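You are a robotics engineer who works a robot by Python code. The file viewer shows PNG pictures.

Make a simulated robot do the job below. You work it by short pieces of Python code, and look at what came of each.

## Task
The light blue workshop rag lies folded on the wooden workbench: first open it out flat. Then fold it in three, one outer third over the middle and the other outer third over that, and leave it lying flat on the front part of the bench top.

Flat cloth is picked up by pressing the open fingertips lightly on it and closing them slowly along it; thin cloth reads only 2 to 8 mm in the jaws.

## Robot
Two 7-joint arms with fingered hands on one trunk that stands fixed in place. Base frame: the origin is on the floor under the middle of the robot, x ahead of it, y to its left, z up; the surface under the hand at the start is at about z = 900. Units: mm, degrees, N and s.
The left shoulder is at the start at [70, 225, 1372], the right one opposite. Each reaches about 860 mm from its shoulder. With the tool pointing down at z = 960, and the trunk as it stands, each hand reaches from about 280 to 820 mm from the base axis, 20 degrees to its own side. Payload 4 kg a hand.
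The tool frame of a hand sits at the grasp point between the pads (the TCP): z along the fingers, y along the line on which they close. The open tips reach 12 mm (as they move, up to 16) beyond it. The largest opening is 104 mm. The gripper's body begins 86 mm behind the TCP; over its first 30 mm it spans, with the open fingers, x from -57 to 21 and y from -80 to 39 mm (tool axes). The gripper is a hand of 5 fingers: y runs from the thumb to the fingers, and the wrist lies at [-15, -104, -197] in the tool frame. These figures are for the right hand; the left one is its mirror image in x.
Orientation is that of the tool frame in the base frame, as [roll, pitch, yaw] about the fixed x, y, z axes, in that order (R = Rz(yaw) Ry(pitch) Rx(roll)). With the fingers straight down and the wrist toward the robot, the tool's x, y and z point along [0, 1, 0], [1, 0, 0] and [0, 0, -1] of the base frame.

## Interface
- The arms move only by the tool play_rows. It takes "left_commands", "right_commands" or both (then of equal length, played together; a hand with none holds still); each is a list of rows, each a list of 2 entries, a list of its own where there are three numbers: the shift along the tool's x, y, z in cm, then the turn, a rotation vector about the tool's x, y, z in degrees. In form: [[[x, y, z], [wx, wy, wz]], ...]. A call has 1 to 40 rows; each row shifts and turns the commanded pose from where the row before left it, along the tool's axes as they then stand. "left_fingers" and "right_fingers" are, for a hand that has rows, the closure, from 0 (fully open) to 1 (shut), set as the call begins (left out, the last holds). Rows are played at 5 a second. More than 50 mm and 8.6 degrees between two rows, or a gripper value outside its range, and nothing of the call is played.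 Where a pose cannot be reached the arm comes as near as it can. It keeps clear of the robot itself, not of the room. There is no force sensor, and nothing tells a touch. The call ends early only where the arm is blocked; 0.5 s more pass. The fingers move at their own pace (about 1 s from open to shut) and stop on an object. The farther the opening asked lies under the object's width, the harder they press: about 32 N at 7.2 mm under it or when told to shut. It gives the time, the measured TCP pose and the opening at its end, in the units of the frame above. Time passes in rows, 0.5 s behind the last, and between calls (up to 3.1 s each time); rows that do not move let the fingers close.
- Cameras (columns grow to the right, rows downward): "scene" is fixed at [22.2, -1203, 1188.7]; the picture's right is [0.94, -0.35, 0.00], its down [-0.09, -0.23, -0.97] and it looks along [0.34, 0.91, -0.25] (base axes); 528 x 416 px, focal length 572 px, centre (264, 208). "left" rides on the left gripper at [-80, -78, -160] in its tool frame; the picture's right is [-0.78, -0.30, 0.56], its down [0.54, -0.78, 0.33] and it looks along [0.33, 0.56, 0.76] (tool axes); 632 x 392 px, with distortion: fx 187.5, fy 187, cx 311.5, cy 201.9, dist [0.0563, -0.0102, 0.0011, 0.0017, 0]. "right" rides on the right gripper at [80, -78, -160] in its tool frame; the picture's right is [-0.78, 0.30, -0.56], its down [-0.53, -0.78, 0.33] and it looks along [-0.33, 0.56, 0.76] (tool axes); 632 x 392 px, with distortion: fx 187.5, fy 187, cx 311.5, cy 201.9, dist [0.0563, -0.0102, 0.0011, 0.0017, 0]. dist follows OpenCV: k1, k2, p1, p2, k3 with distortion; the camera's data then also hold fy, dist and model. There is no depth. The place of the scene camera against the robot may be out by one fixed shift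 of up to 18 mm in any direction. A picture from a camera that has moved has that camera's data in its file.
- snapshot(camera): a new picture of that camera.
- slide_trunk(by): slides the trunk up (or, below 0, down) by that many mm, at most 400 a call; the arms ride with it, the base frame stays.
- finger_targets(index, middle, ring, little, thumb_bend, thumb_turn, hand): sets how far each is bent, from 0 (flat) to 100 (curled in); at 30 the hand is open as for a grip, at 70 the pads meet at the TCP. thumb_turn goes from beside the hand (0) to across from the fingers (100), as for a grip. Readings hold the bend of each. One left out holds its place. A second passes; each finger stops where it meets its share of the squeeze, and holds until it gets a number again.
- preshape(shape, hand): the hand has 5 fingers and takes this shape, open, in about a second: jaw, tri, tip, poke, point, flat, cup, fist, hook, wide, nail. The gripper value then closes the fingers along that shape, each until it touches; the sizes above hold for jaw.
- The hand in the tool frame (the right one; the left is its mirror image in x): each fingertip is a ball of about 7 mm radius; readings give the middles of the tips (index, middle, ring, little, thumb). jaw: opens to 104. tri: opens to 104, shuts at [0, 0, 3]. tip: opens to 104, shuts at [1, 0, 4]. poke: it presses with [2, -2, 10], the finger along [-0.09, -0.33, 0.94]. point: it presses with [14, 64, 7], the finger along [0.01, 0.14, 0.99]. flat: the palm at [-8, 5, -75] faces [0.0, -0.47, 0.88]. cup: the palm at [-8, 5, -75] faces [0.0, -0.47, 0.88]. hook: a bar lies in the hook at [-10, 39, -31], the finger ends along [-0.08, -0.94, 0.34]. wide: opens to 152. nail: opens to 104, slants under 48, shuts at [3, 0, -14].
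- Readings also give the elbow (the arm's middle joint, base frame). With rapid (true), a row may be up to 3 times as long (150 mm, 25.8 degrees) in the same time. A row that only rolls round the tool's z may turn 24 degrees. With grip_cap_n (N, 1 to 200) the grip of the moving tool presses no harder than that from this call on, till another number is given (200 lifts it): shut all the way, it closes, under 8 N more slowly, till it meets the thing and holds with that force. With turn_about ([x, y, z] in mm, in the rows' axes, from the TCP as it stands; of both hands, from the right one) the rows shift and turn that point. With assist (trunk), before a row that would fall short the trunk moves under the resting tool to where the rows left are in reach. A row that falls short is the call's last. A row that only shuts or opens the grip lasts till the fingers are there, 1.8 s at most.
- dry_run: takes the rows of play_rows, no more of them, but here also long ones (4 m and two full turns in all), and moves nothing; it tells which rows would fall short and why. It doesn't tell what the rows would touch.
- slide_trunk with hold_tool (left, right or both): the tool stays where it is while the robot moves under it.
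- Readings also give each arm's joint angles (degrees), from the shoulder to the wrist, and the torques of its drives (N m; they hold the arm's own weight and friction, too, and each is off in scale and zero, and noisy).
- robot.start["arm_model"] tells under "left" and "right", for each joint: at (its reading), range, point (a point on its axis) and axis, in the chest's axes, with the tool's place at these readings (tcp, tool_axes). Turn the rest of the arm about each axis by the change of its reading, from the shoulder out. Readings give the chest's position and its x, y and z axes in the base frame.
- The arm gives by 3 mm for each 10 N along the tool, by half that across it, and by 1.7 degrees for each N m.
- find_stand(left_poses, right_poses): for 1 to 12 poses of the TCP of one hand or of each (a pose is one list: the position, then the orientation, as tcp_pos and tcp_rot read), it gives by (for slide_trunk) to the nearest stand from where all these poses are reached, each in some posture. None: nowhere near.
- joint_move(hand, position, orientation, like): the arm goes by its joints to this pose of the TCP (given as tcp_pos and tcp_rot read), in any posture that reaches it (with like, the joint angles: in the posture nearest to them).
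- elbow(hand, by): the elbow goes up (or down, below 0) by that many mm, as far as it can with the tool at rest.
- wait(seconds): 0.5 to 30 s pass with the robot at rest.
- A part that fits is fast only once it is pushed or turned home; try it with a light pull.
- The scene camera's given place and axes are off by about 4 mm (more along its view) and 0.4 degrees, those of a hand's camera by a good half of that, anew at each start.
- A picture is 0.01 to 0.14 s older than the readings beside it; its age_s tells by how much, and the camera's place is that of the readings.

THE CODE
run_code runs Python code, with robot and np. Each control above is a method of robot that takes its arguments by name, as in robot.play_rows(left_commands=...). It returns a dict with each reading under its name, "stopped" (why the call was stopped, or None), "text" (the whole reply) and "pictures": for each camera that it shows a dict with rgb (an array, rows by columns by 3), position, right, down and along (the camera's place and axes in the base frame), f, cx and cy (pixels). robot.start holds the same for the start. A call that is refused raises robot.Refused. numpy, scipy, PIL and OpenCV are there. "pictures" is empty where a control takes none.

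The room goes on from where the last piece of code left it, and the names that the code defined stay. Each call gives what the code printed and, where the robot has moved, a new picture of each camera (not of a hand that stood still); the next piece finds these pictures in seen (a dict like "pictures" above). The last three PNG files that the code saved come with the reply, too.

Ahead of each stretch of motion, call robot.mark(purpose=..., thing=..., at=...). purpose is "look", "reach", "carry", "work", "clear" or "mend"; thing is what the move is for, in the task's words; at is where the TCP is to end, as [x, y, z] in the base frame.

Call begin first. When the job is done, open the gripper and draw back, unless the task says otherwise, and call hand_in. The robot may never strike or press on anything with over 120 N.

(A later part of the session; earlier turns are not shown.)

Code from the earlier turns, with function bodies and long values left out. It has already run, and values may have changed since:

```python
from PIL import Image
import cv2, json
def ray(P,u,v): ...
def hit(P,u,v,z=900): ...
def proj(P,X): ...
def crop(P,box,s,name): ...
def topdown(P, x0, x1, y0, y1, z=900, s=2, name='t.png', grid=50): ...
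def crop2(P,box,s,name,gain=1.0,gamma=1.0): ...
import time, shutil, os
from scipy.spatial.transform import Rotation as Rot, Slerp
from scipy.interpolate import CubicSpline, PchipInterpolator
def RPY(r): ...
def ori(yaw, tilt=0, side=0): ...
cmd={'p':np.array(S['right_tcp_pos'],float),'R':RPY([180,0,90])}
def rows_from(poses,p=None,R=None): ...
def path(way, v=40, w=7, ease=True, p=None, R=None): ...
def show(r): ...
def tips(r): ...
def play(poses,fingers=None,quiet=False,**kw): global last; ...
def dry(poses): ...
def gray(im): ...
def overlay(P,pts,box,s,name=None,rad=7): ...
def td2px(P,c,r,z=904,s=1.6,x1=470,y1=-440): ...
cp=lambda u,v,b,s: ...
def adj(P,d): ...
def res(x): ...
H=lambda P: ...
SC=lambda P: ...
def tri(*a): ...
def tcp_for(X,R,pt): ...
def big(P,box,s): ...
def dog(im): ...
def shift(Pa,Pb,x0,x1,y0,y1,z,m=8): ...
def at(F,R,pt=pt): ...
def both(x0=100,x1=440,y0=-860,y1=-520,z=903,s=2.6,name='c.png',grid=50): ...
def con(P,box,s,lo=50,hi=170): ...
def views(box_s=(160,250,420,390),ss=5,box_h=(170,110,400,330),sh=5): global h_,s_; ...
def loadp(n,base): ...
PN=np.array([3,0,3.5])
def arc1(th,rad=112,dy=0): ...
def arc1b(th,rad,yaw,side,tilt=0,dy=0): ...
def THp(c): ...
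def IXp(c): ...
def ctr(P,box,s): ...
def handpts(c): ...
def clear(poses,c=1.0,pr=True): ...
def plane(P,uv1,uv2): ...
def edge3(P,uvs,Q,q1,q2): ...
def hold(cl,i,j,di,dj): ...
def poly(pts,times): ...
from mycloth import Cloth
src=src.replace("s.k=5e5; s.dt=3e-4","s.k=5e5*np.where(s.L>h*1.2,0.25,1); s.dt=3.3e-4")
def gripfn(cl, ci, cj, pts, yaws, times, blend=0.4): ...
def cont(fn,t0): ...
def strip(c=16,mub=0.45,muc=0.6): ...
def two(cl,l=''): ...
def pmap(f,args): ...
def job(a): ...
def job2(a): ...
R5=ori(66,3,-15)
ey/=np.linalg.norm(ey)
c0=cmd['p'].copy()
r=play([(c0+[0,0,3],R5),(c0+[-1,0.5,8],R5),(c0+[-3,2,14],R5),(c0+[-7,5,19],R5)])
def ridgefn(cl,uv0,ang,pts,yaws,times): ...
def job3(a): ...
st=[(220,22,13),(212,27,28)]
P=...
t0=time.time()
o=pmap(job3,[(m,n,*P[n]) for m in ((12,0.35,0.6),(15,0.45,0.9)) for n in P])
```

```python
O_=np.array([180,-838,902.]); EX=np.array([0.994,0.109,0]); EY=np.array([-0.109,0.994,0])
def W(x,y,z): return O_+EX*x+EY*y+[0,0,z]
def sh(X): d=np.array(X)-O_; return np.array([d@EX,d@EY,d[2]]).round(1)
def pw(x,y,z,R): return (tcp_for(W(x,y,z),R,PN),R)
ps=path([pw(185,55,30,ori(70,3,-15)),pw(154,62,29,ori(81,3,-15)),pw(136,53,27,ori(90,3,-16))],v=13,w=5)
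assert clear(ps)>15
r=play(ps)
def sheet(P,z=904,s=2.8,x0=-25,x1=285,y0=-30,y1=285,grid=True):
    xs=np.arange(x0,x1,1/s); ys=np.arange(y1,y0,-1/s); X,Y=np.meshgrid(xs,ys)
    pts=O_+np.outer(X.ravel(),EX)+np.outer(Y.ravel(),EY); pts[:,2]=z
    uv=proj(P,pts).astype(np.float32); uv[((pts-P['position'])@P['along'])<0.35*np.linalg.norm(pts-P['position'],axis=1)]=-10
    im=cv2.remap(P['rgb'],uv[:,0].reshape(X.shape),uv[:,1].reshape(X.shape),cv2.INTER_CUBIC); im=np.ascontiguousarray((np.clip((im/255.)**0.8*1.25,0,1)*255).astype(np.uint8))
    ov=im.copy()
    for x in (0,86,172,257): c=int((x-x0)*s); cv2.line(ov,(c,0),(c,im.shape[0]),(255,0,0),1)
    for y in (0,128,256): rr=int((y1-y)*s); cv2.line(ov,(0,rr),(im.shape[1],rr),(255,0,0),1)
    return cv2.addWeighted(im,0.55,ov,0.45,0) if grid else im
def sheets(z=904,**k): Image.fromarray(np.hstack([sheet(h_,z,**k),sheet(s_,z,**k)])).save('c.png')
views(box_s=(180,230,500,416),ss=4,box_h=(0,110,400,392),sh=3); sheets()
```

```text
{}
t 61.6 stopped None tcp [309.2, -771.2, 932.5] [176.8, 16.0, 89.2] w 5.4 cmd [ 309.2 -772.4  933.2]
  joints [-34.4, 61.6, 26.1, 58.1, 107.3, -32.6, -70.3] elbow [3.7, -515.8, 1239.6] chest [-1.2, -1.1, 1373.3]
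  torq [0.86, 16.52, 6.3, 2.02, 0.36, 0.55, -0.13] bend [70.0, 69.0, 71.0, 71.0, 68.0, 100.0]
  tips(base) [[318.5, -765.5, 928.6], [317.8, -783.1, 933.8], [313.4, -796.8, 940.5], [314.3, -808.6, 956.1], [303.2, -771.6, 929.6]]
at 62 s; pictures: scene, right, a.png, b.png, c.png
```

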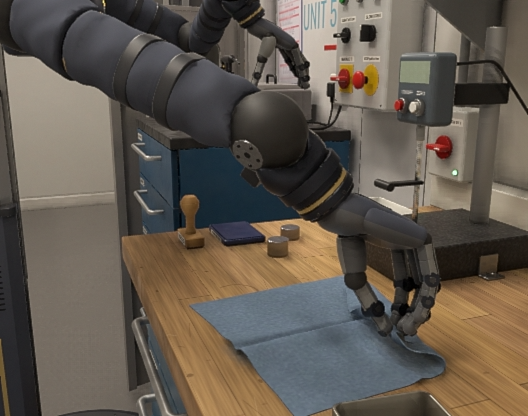

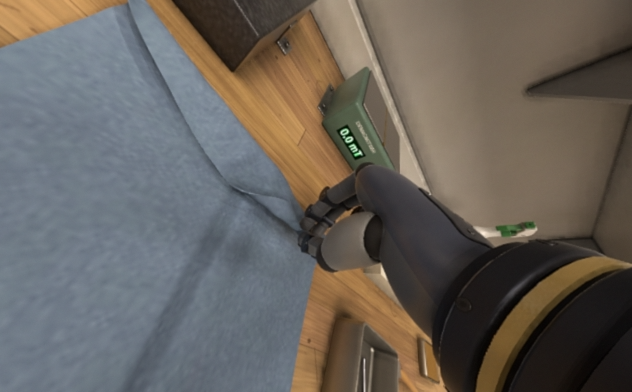

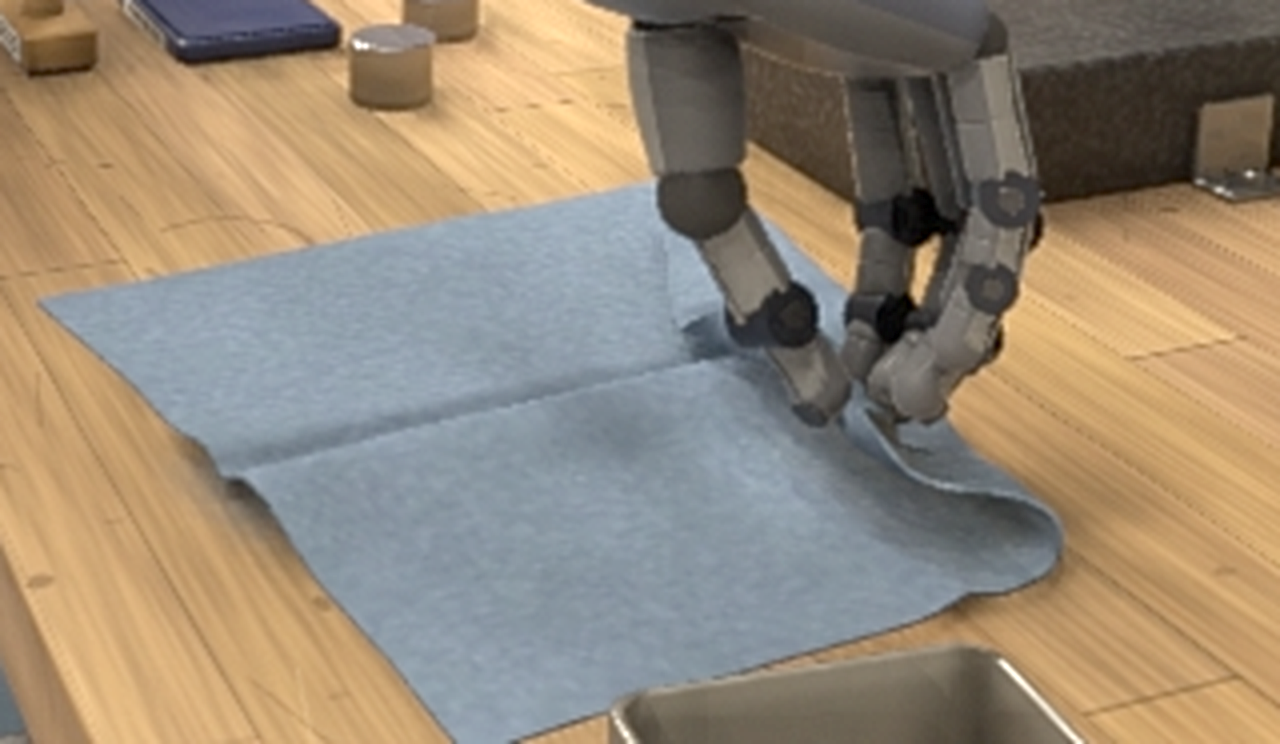

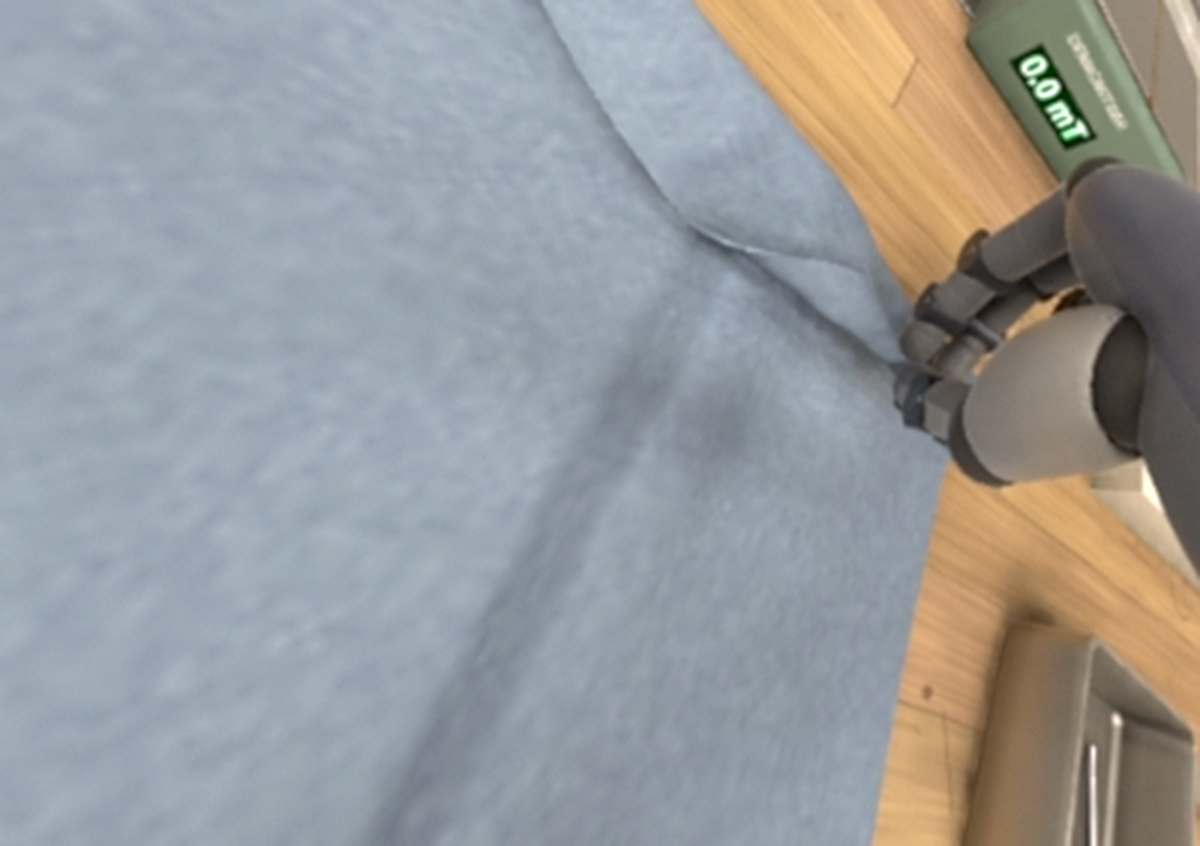

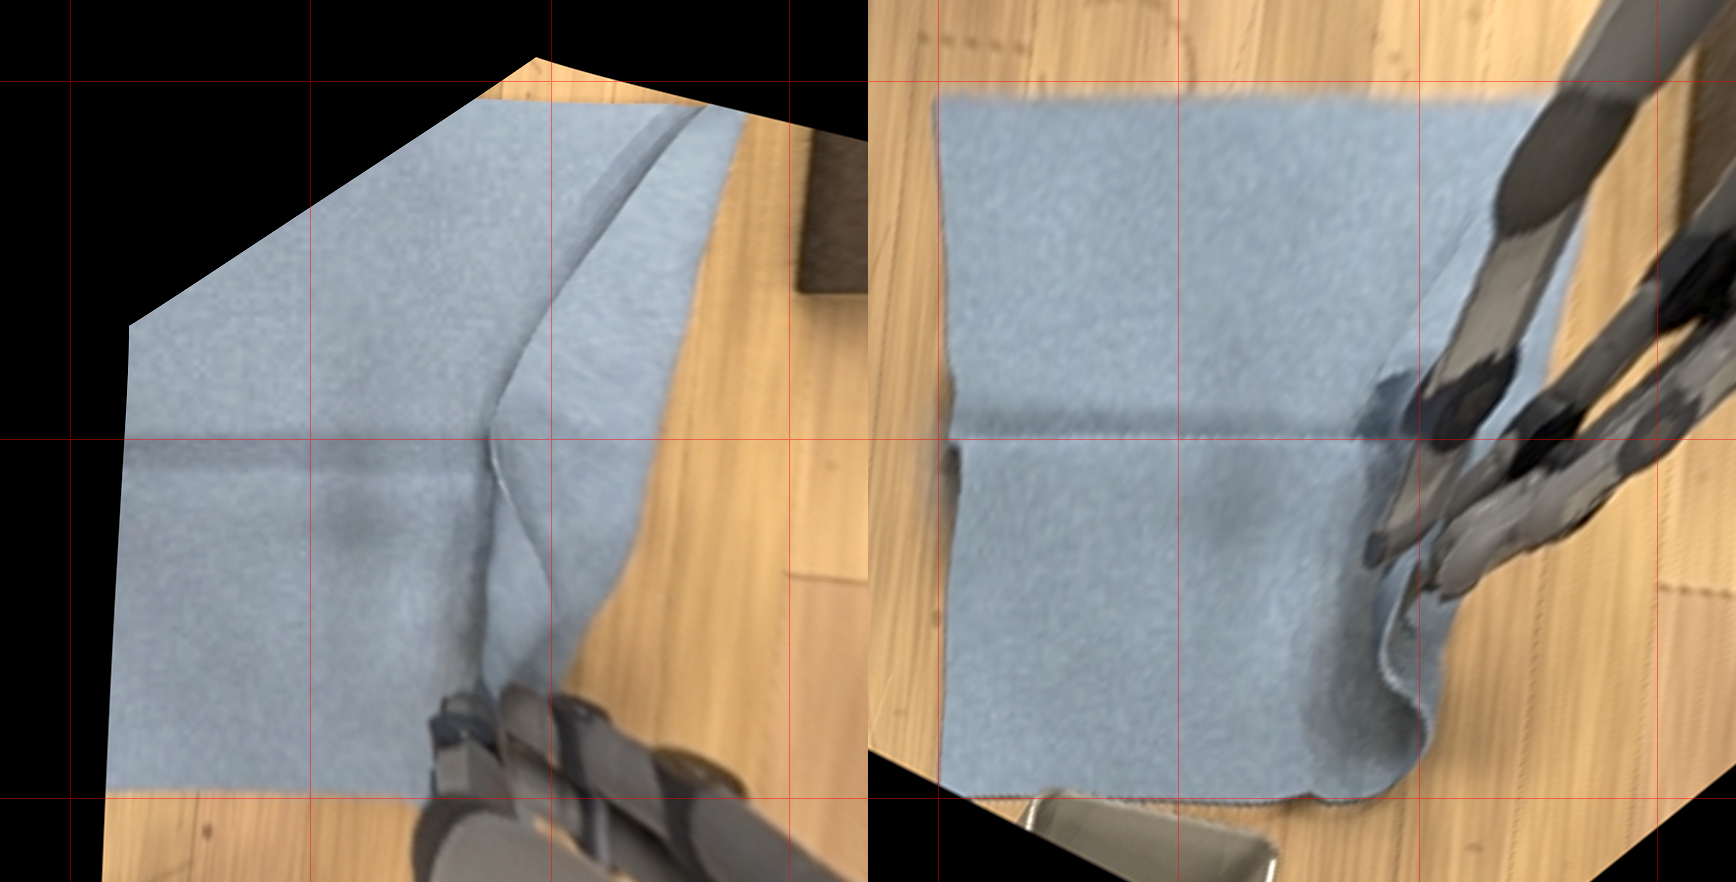

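```python
for z in (908,912): print(sh(hit(s_,*cp(1062,545,(180,230),4),z)))
ps=path([pw(133,42,25,ori(95,3,-16)),pw(132,30,22,ori(100,3,-17))],v=9,w=4)
assert clear(ps)>15
r=play(ps)
views(box_s=(180,230,500,416),ss=4,box_h=(0,0,400,392),sh=3); sheets()
```

```text
[161.4   3.3   6. ]
[156.   -1.8  10. ]
{'tray': (41, (-43, 7.5, -13))}
t 63.2 stopped None tcp [308.9, -794.5, 927.6] [176.9, 17.1, 99.0] w 5.4 cmd [ 308.  -795.6  928.2]
  joints [-17.1, 60.9, 23.1, 40.2, 111.0, -47.2, -94.5] elbow [44.8, -517.9, 1222.1] chest [-1.1, -1.0, 1373.3]
  torq [2.6, 19.38, 4.99, 2.28, 0.67, 0.15, -0.19] bend [70.0, 69.0, 71.0, 71.0, 68.0, 100.0]
  tips(base) [[317.1, -787.4, 923.5], [319.4, -804.8, 929.1], [317.4, -818.9, 936.1], [320.2, -830.0, 951.9], [303.1, -796.0, 924.7]]
at 63 s; pictures: scene, right, a.png, b.png, c.png
```

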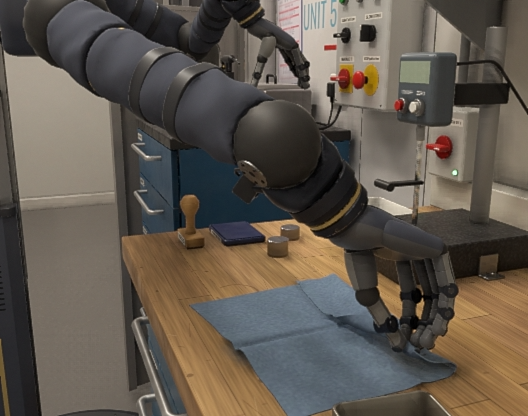

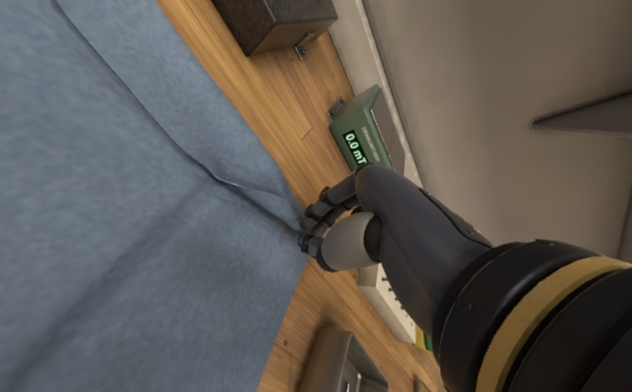

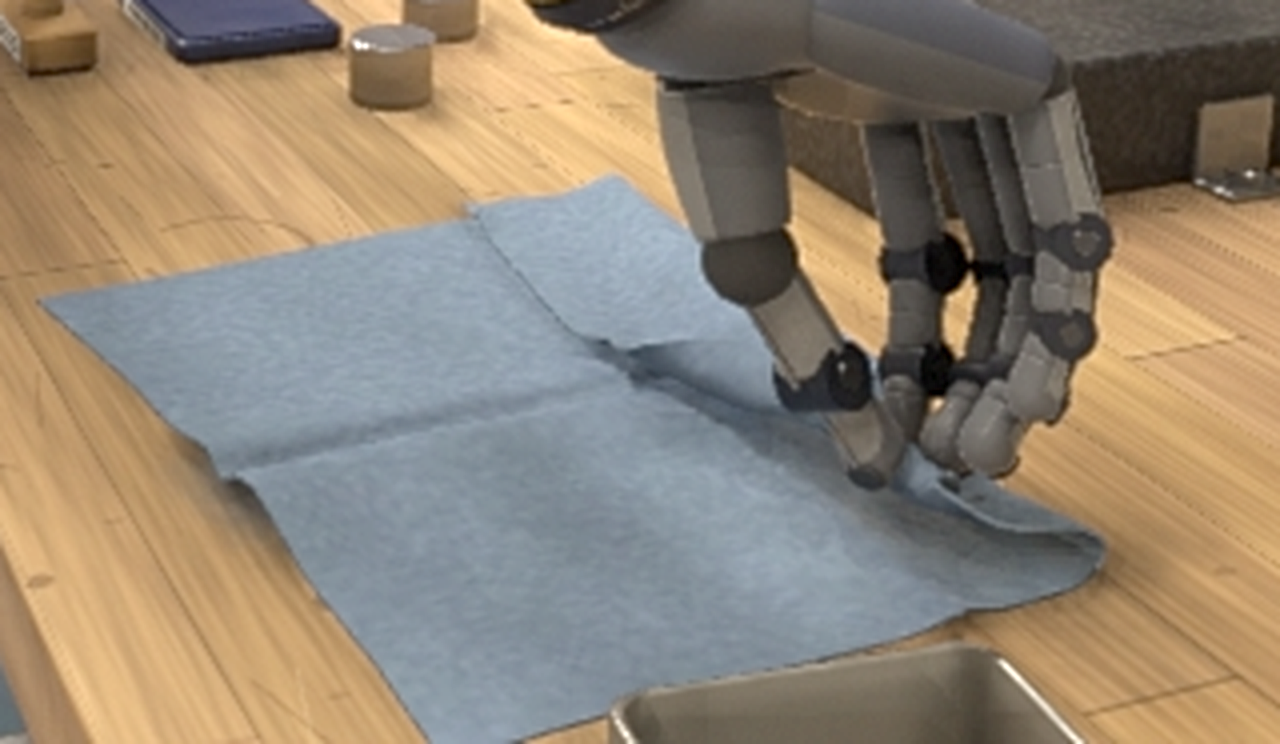

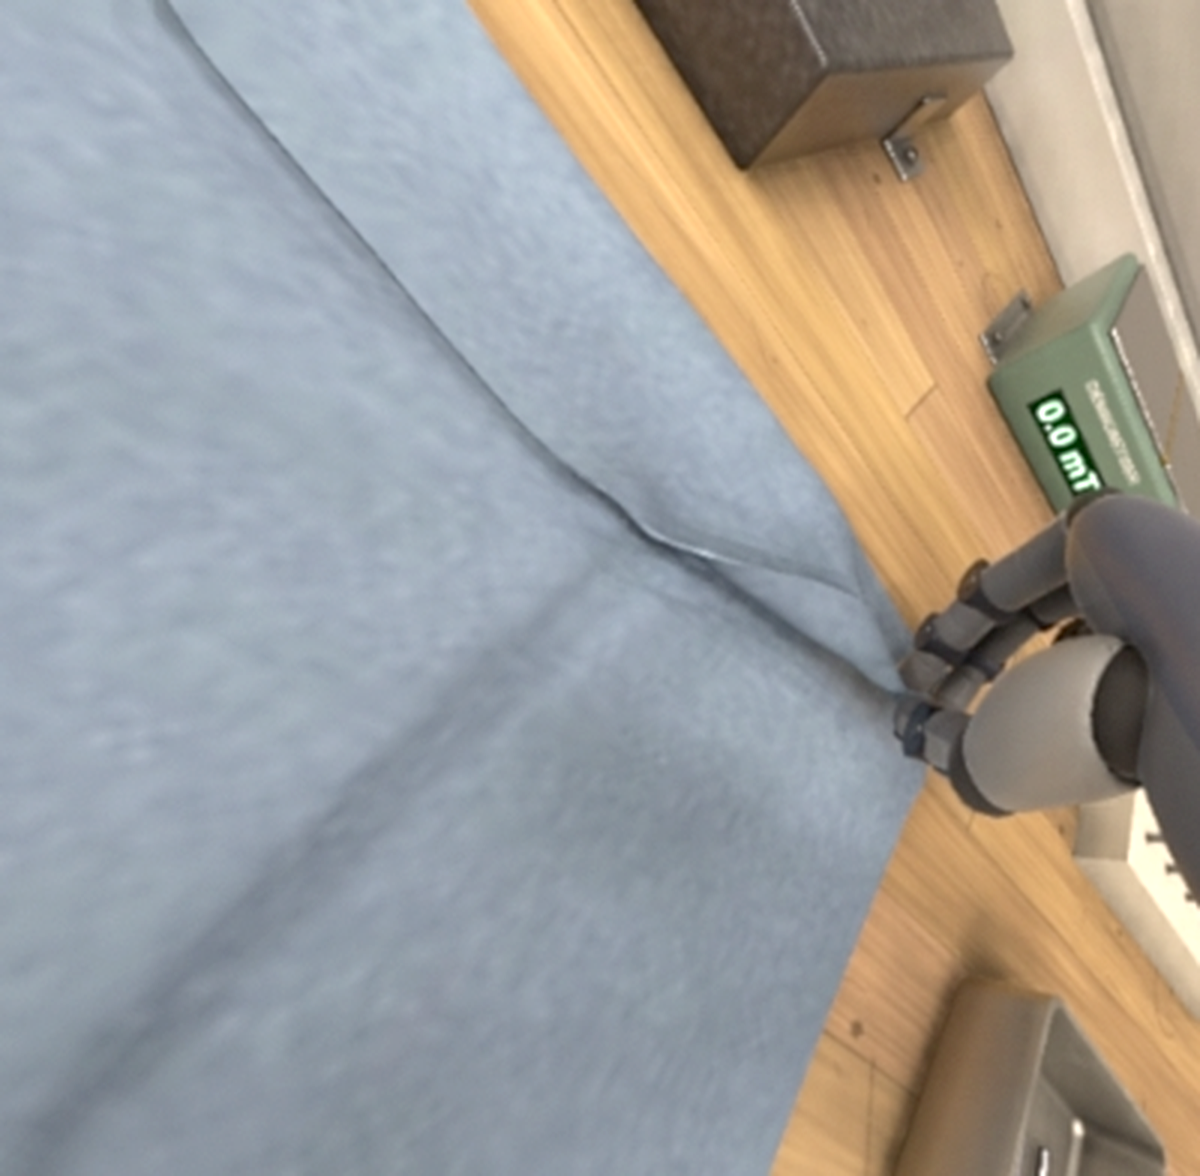

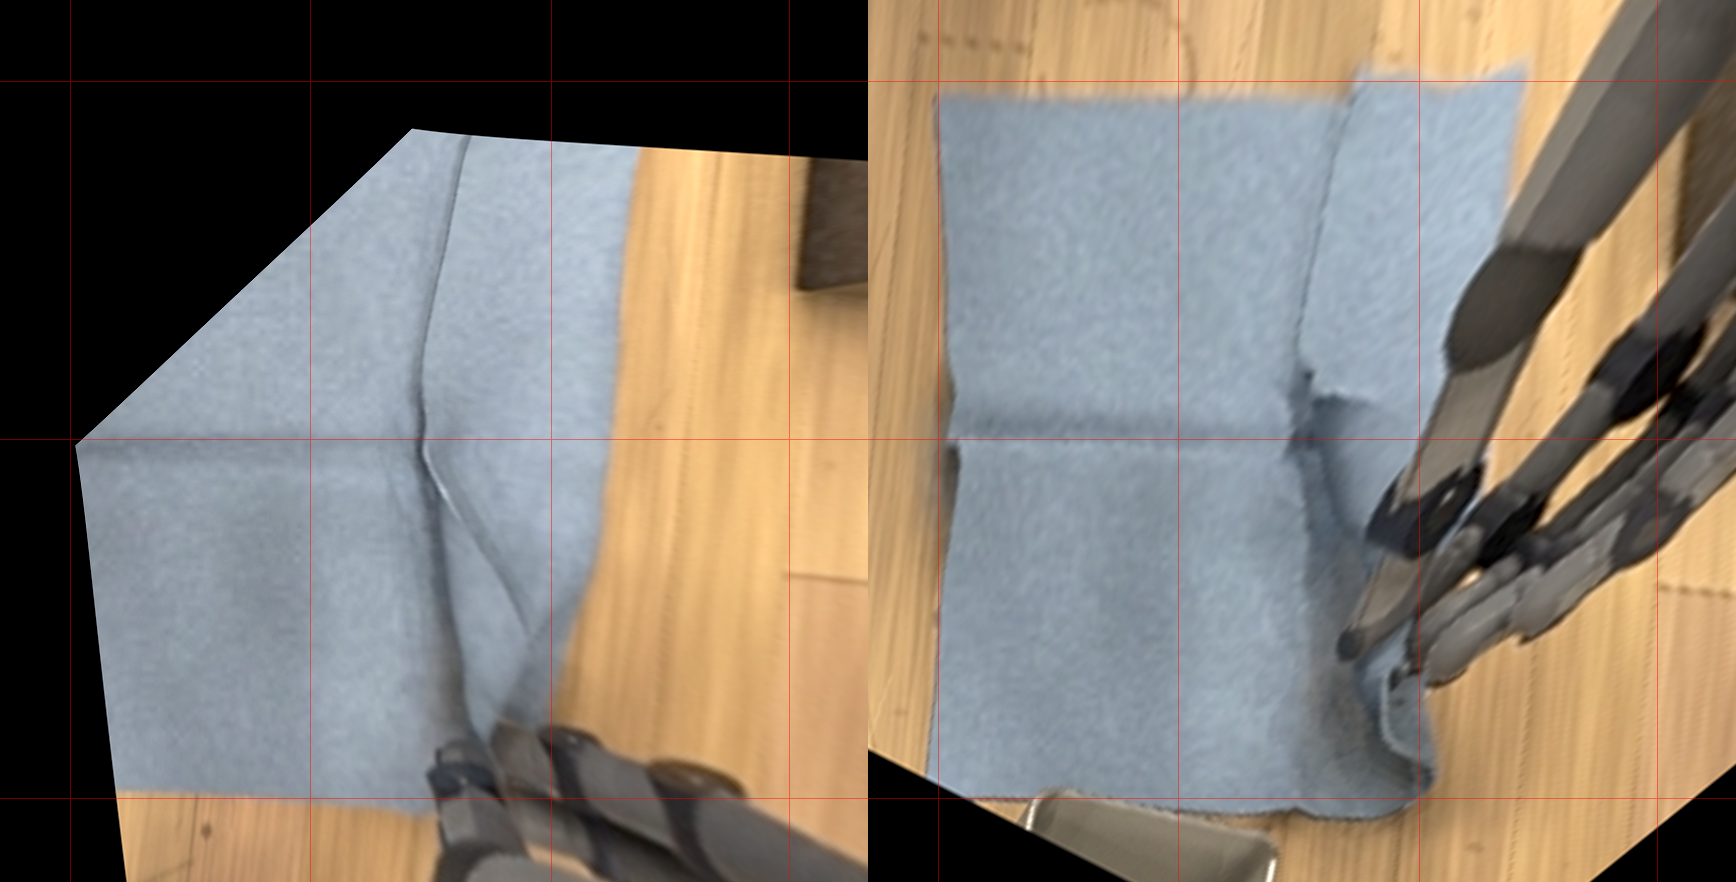

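```python
ps=[pw(132,27,21.5,ori(101.5,3,-17.5)),pw(132,22,20.5,ori(104,3,-18)),pw(132,18,19.5,ori(106,3,-19)),pw(132,16,19,ori(107,3,-19.5))]
assert clear(ps)>15
dry(ps+[pw(128,4,16,ori(110,3,-22))])
r=play(ps)
views(box_s=(180,230,500,416),ss=4,box_h=(0,0,400,392),sh=3); sheets()
```

```text
{'tray': (35, (-43, 7.5, -13))}
right hand would fall short: row 5 (row 5: the arm is stretched; short by 5.0 mm and 1.0 degrees; the last pose is in reach with the trunk moved by -50.0 mm; with assist the robot looks for a place from which the rows are in reach)
right fingertips at the last pose, as now bent (base frame): [[314.0, -813.0, 918.0], [319.0, -828.0, 924.0], [319.0, -843.0, 933.0], [324.0, -851.0, 949.0], [302.0, -823.0, 920.0]]
t 64.6 stopped None tcp [309.9, -807.3, 924.0] [176.8, 19.3, 105.8] w 5.4 cmd [ 309.7 -809.4  925.3]
  joints [-0.1, 61.8, 17.8, 22.8, 109.7, -56.6, -111.9] elbow [89.7, -522.0, 1224.6] chest [-1.1, -1.0, 1373.3]
  torq [2.88, 20.84, 2.98, 3.27, 0.73, 0.05, -0.14] bend [70.0, 69.0, 71.0, 71.0, 68.0, 100.0]
  tips(base) [[317.3, -799.4, 919.7], [321.5, -816.2, 926.0], [321.1, -830.2, 933.5], [325.1, -840.3, 949.7], [304.4, -809.6, 921.1]]
at 65 s; pictures: scene, right, a.png, b.png, c.png
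```

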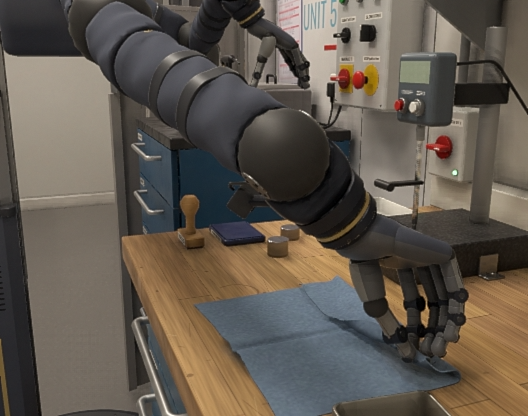

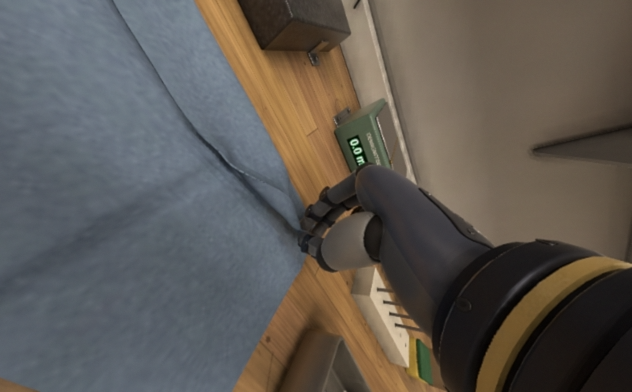

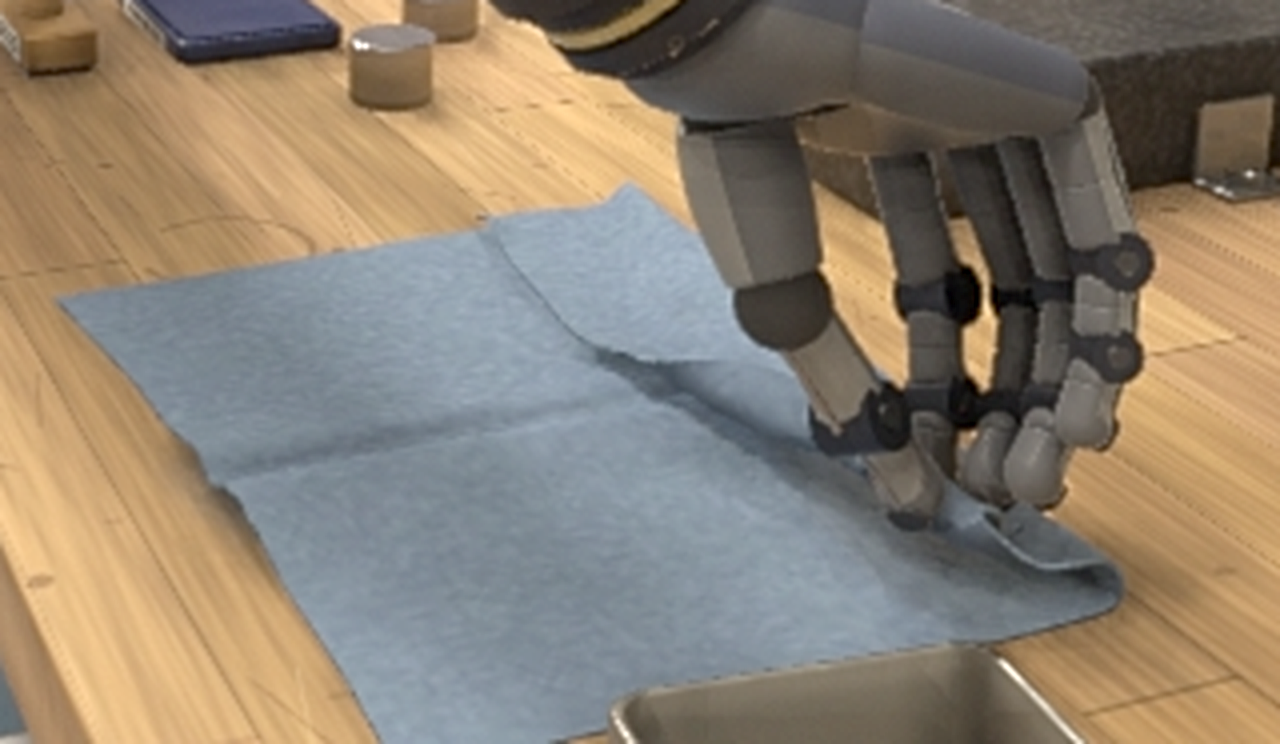

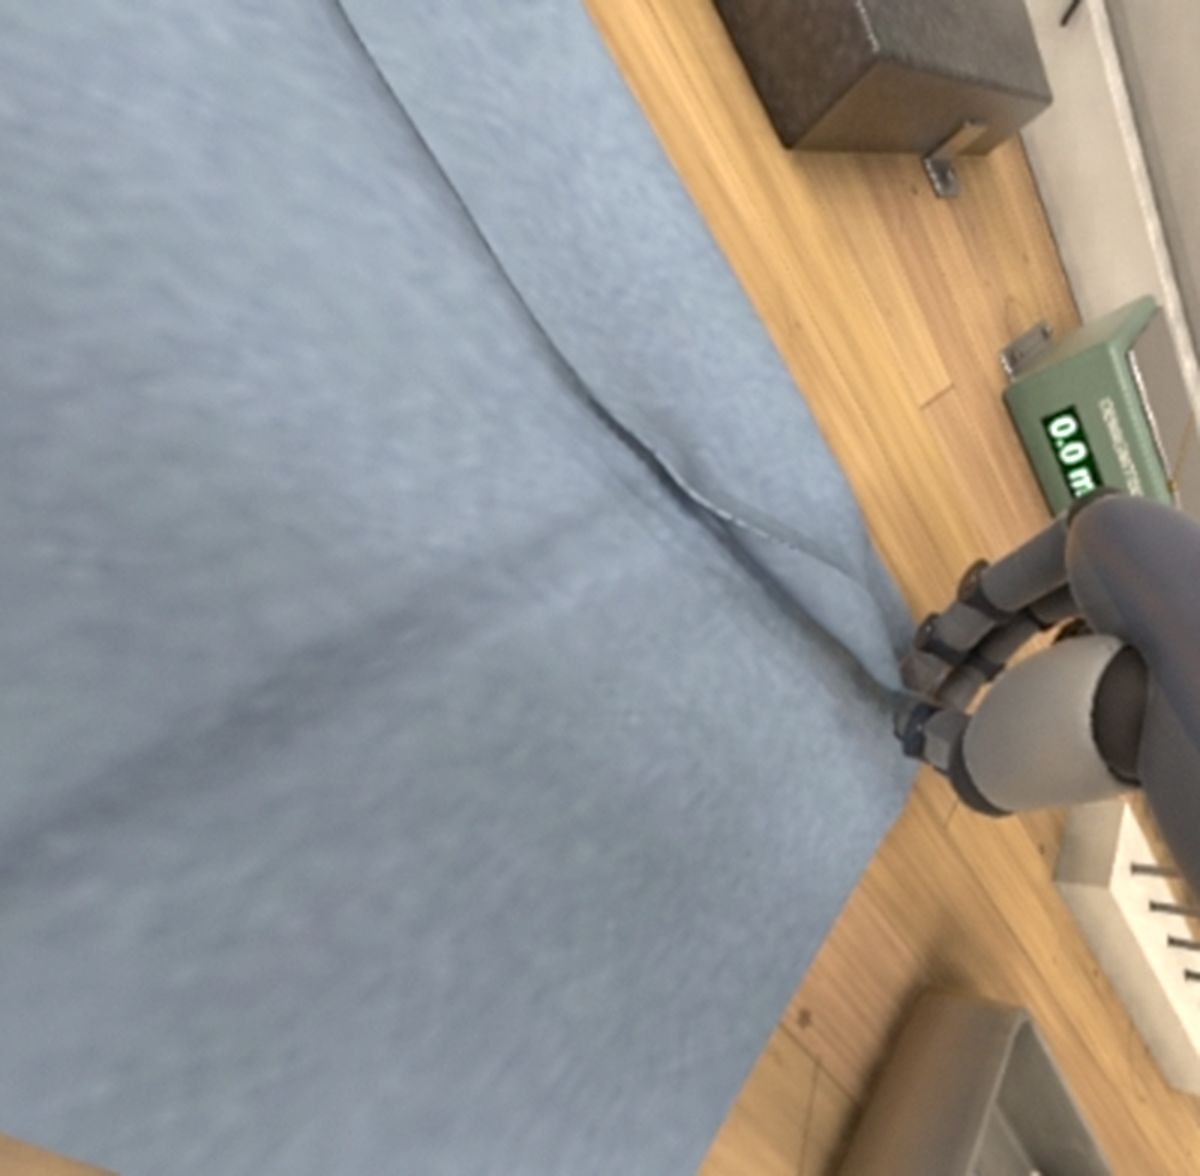

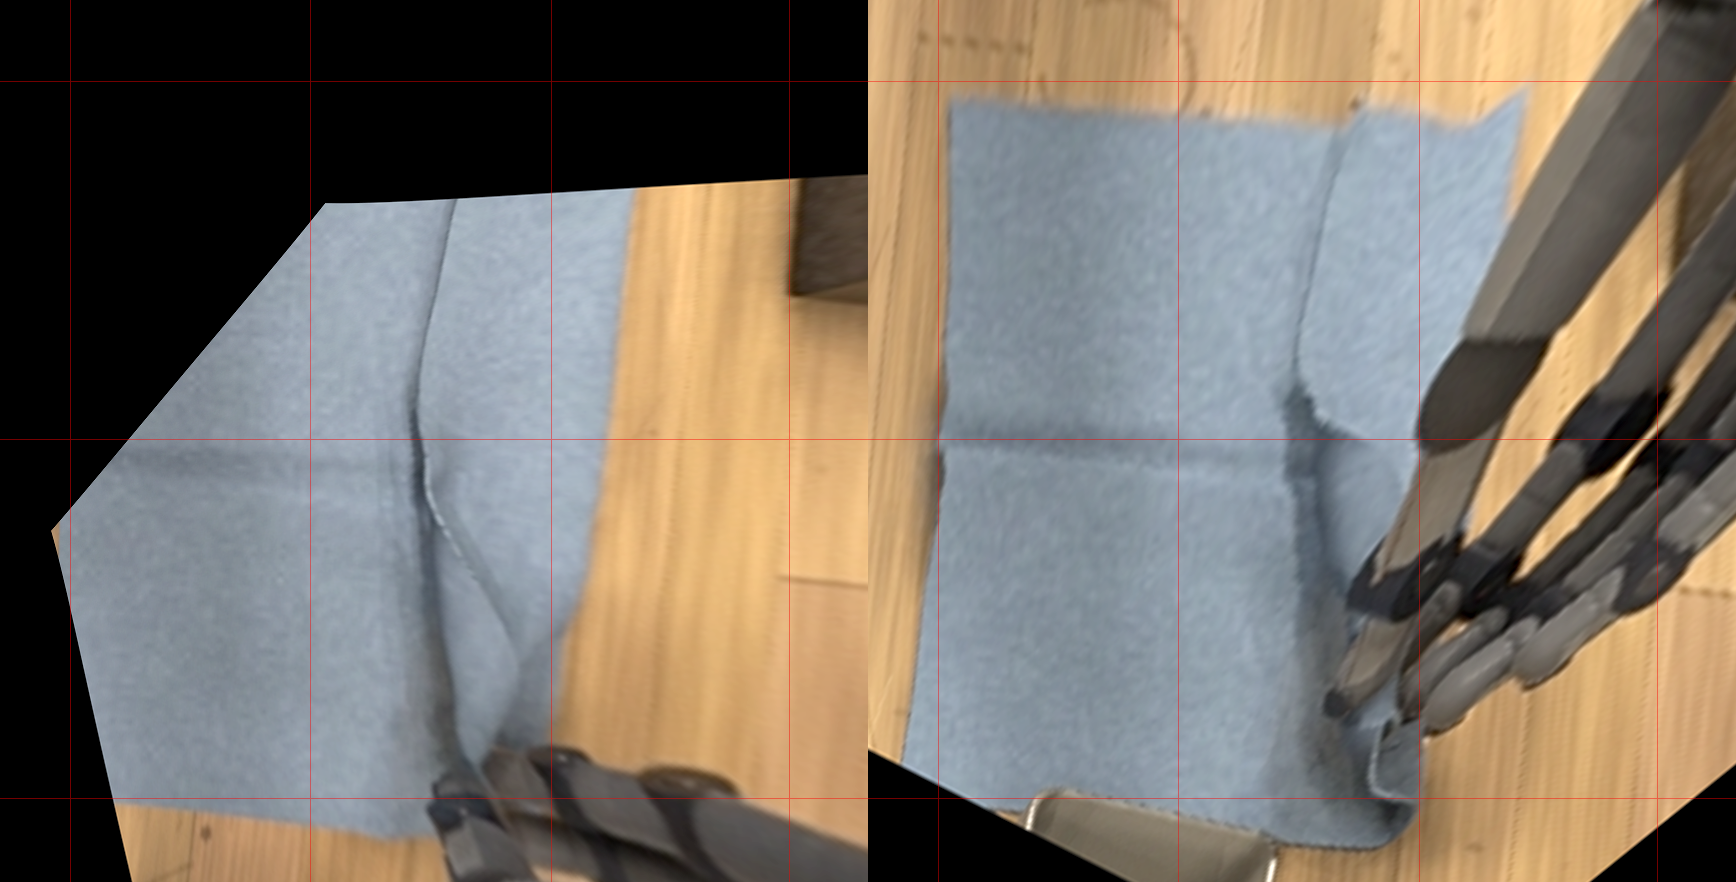

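```python
real=[(220,22,13),(215,33,24),(187,55,30),(156,62,29),(138,53,27),(134,30,22),(134,16,19)]
ry=[0,0,4,15,24,34,41]; rt=[.4,.7,1.2,1.6,2.0,2.6,3.1]
def job4(m):
    c,mub,muc=m
    cl=Cloth(21,21,c=c,mub=mub,muc=muc); fn=ridgefn(cl,np.array([234.,13]),-32,real,ry,[0]+rt); o=[];t=0
    for tm in (2.0,2.6,3.2):
        cl.run(tm-t,cont(fn,t)); t=tm; o.append(cl.draw(box=(-20,280,-30,280),sc=0.8,label=f'{m} A{cl.x[-1,:2].round()} D{cl.x[20,:2].round()}'))
    return np.vstack(o),cl.x,cl.v
ms=[(13,0.3,0.6),(13,0.3,1.0),(13,0.2,0.6),(11,0.3,0.8),(11,0.45,1.2),(15,0.25,0.9)]
t0=time.time(); o=pmap(job4,ms); print(time.time()-t0,[x for x in o if isinstance(x,str)])
states={m:x[1] for m,x in zip(ms,o)}
Image.fromarray(np.hstack([x[0] for x in o])).save('a.png')
```

```text
33.524134397506714 []
at 65 s; pictures: a.png
```

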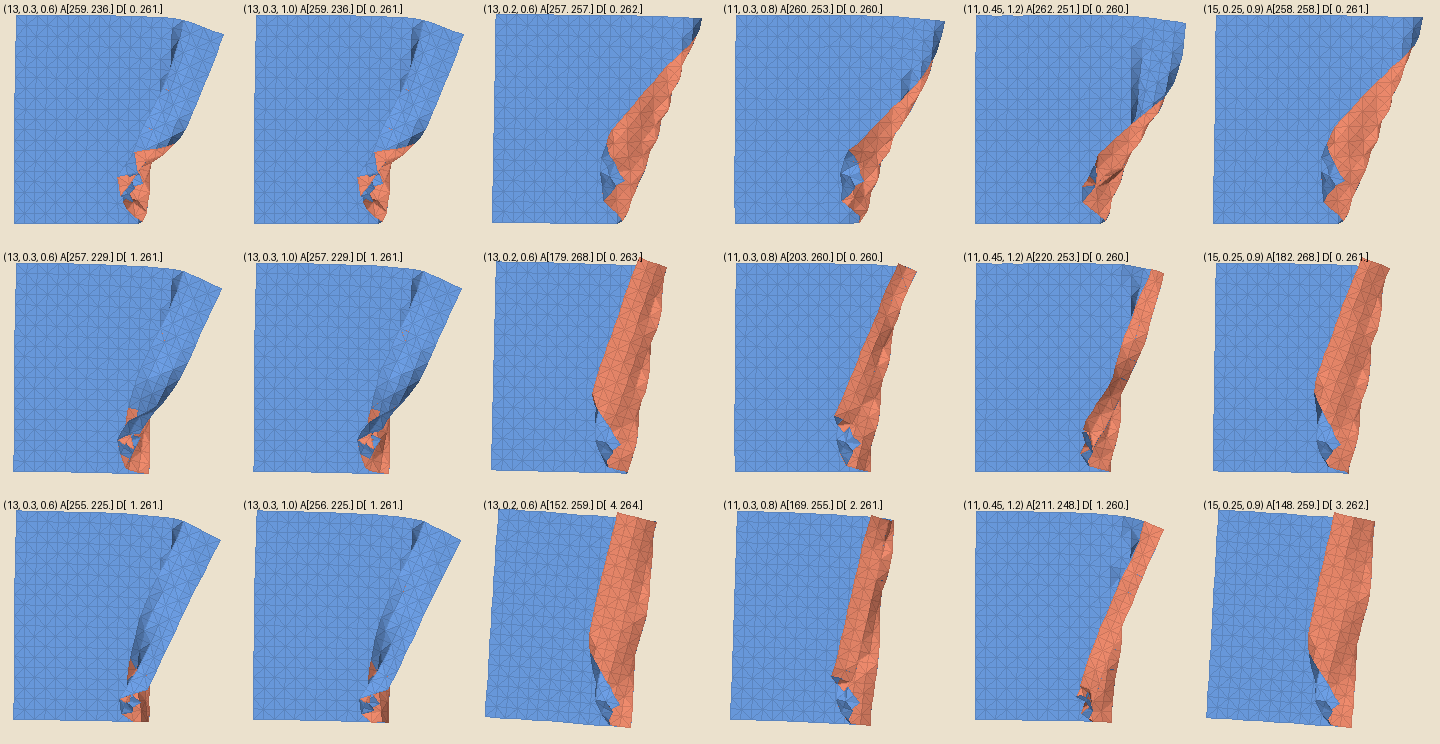

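```python
src2=src.replace("s.CT=s.C.T.tocsr()","s.CT=s.C.T.tocsr(); cnt=np.abs(s.CT)@np.ones(k); s.cap=2200/np.maximum(np.abs(s.C)@cnt,2)").replace("s.muc*fnn/sp_,150)","s.muc*fnn/sp_,s.cap)")
assert 's.cap)' in src2
exec(src2,globals())
def rel(cl):
    # frame of the base layer from its front third
    k=cl.uv[:,0]<70; a=cl.uv[k]-cl.uv[k].mean(0); b=cl.x[k,:2]-cl.x[k,:2].mean(0); th=np.arctan2((a[:,0]*b[:,1]-a[:,1]*b[:,0]).sum(),(a*b).sum())
    Rm=np.array([[np.cos(th),np.sin(th)],[-np.sin(th),np.cos(th)]]); return (lambda X:Rm@(X[:2]-cl.x[k,:2].mean(0))+cl.uv[k].mean(0)),np.degrees(th)
def job4(m):
    c,mub,muc=m
    cl=Cloth(21,21,c=c,mub=mub,muc=muc); fn=ridgefn(cl,np.array([234.,13]),-32,real,ry,[0]+rt); o=[];t=0
    for tm in (2.0,2.6,3.2):
        cl.run(tm-t,cont(fn,t)); t=tm; o.append(cl.draw(box=(-20,280,-30,280),sc=0.8,label=f'{m} A{cl.x[-1,:2].round()} {rel(cl)[1]:.1f}'))
    return np.vstack(o),cl.x,cl.v
ms=[(15,0.3,0.4),(15,0.3,0.6),(15,0.45,0.6),(14,0.2,0.3),(17,0.3,0.5),(17,0.45,0.8)]
t0=time.time(); o=pmap(job4,ms); print(time.time()-t0,[x for x in o if isinstance(x,str)])
states={m:x[1] for m,x in zip(ms,o)}
Image.fromarray(np.hstack([x[0] for x in o])).save('a.png')
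```

```text
28.057307481765747 []
at 65 s; pictures: a.png
```

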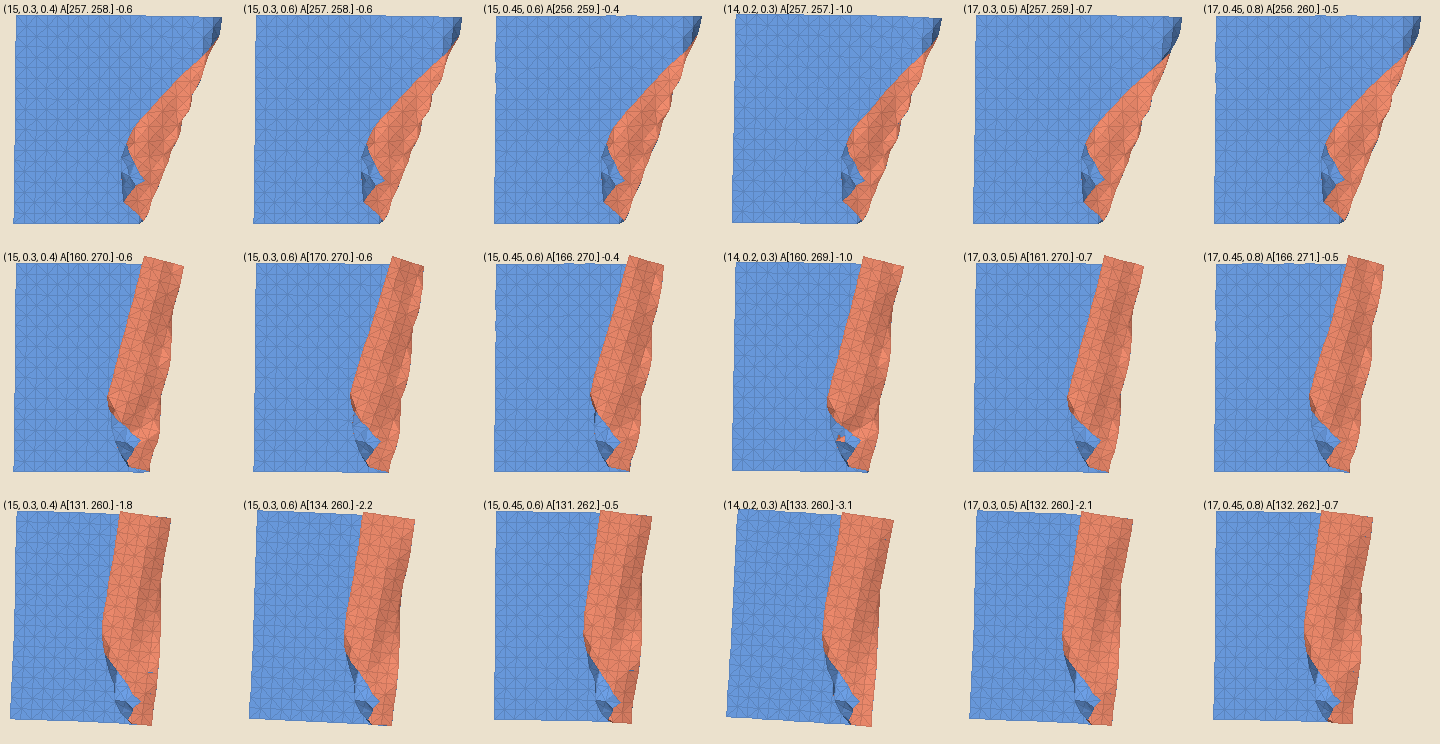

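```python
def job5(a):
    m,name,pts,yaws,ts,snap=a
    c,mub,muc=m
    cl=Cloth(21,21,c=c,mub=mub,muc=muc); fn=ridgefn(cl,np.array([234.,13]),-32,real+[real[-1]]+pts,ry+[ry[-1]]+yaws,[0]+rt+[3.2]+[3.2+t for t in ts]); o=[];t=0
    def pic(l=''):
        f,th=rel(cl); o.append(cl.draw(box=(-30,230,-50,290),sc=0.85,label=f'{l} A{f(cl.x[-1]).round()} B{f(cl.x[420]).round()} {th:.1f}'))
    for tm in [3.2]+[3.2+s for s in snap]+[3.3+ts[-1]]:
        cl.run(tm-t,cont(fn,t)); t=tm; pic(name)
    cl.run(0.5); pic()
    return np.vstack(o[1:])
R={'R1':([(90,22,24),(50,25,24),(50,18,40),(95,12,45),(128,10,22)],[41,38,41,41,41],[.6,1.2,1.6,2.1,2.6],[1.2,2.1]),
   'R2':([(105,22,45),(70,25,50),(70,10,50),(105,8,45),(128,10,22)],[41,38,41,41,41],[.6,1.2,1.6,2.1,2.6],[1.2,2.1]),
   'R3':([(125,35,60),(95,35,80),(85,15,60),(110,10,40),(128,10,22)],[41,38,41,41,41],[.6,1.2,1.6,2.1,2.6],[1.2,2.1])}
t0=time.time(); o=pmap(job5,[(m,n,*R[n]) for m in ((15,0.25,0.9),(16,0.35,1.4)) for n in R]); print(time.time()-t0,[x for x in o if isinstance(x,str)])
Image.fromarray(np.hstack(o)).save('a.png')
```

```text
66.74210000038147 []
at 65 s; pictures: a.png
```

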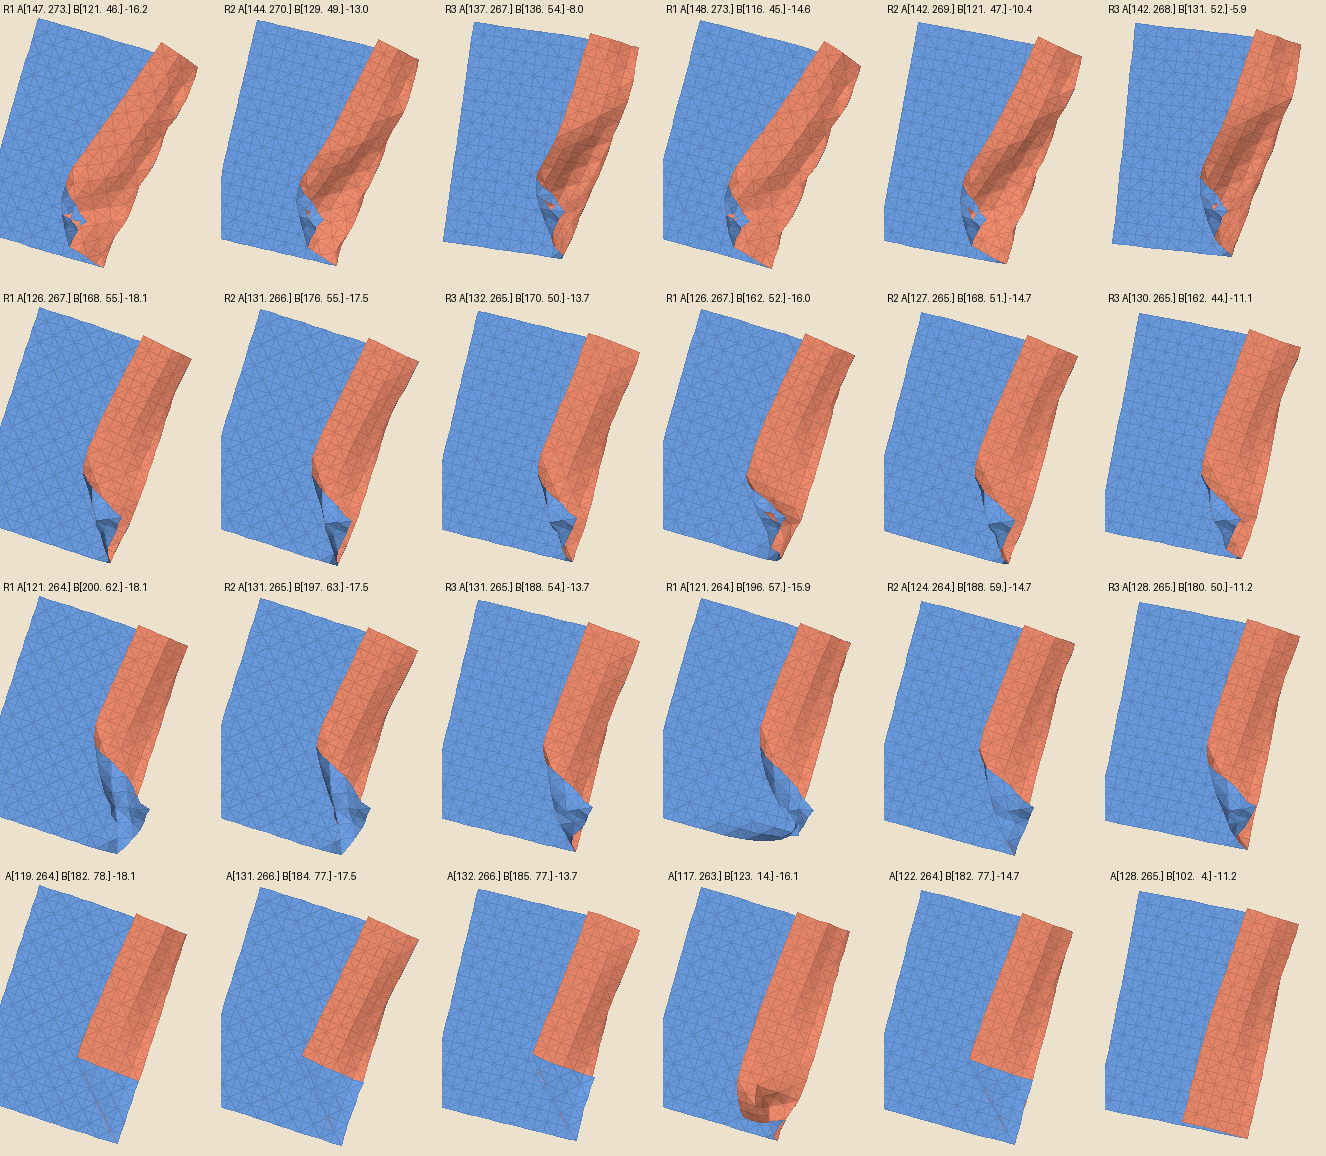

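```python
import inspect
views(); sheets()
```

```text
at 65 s; pictures: a.png, b.png, c.png
```

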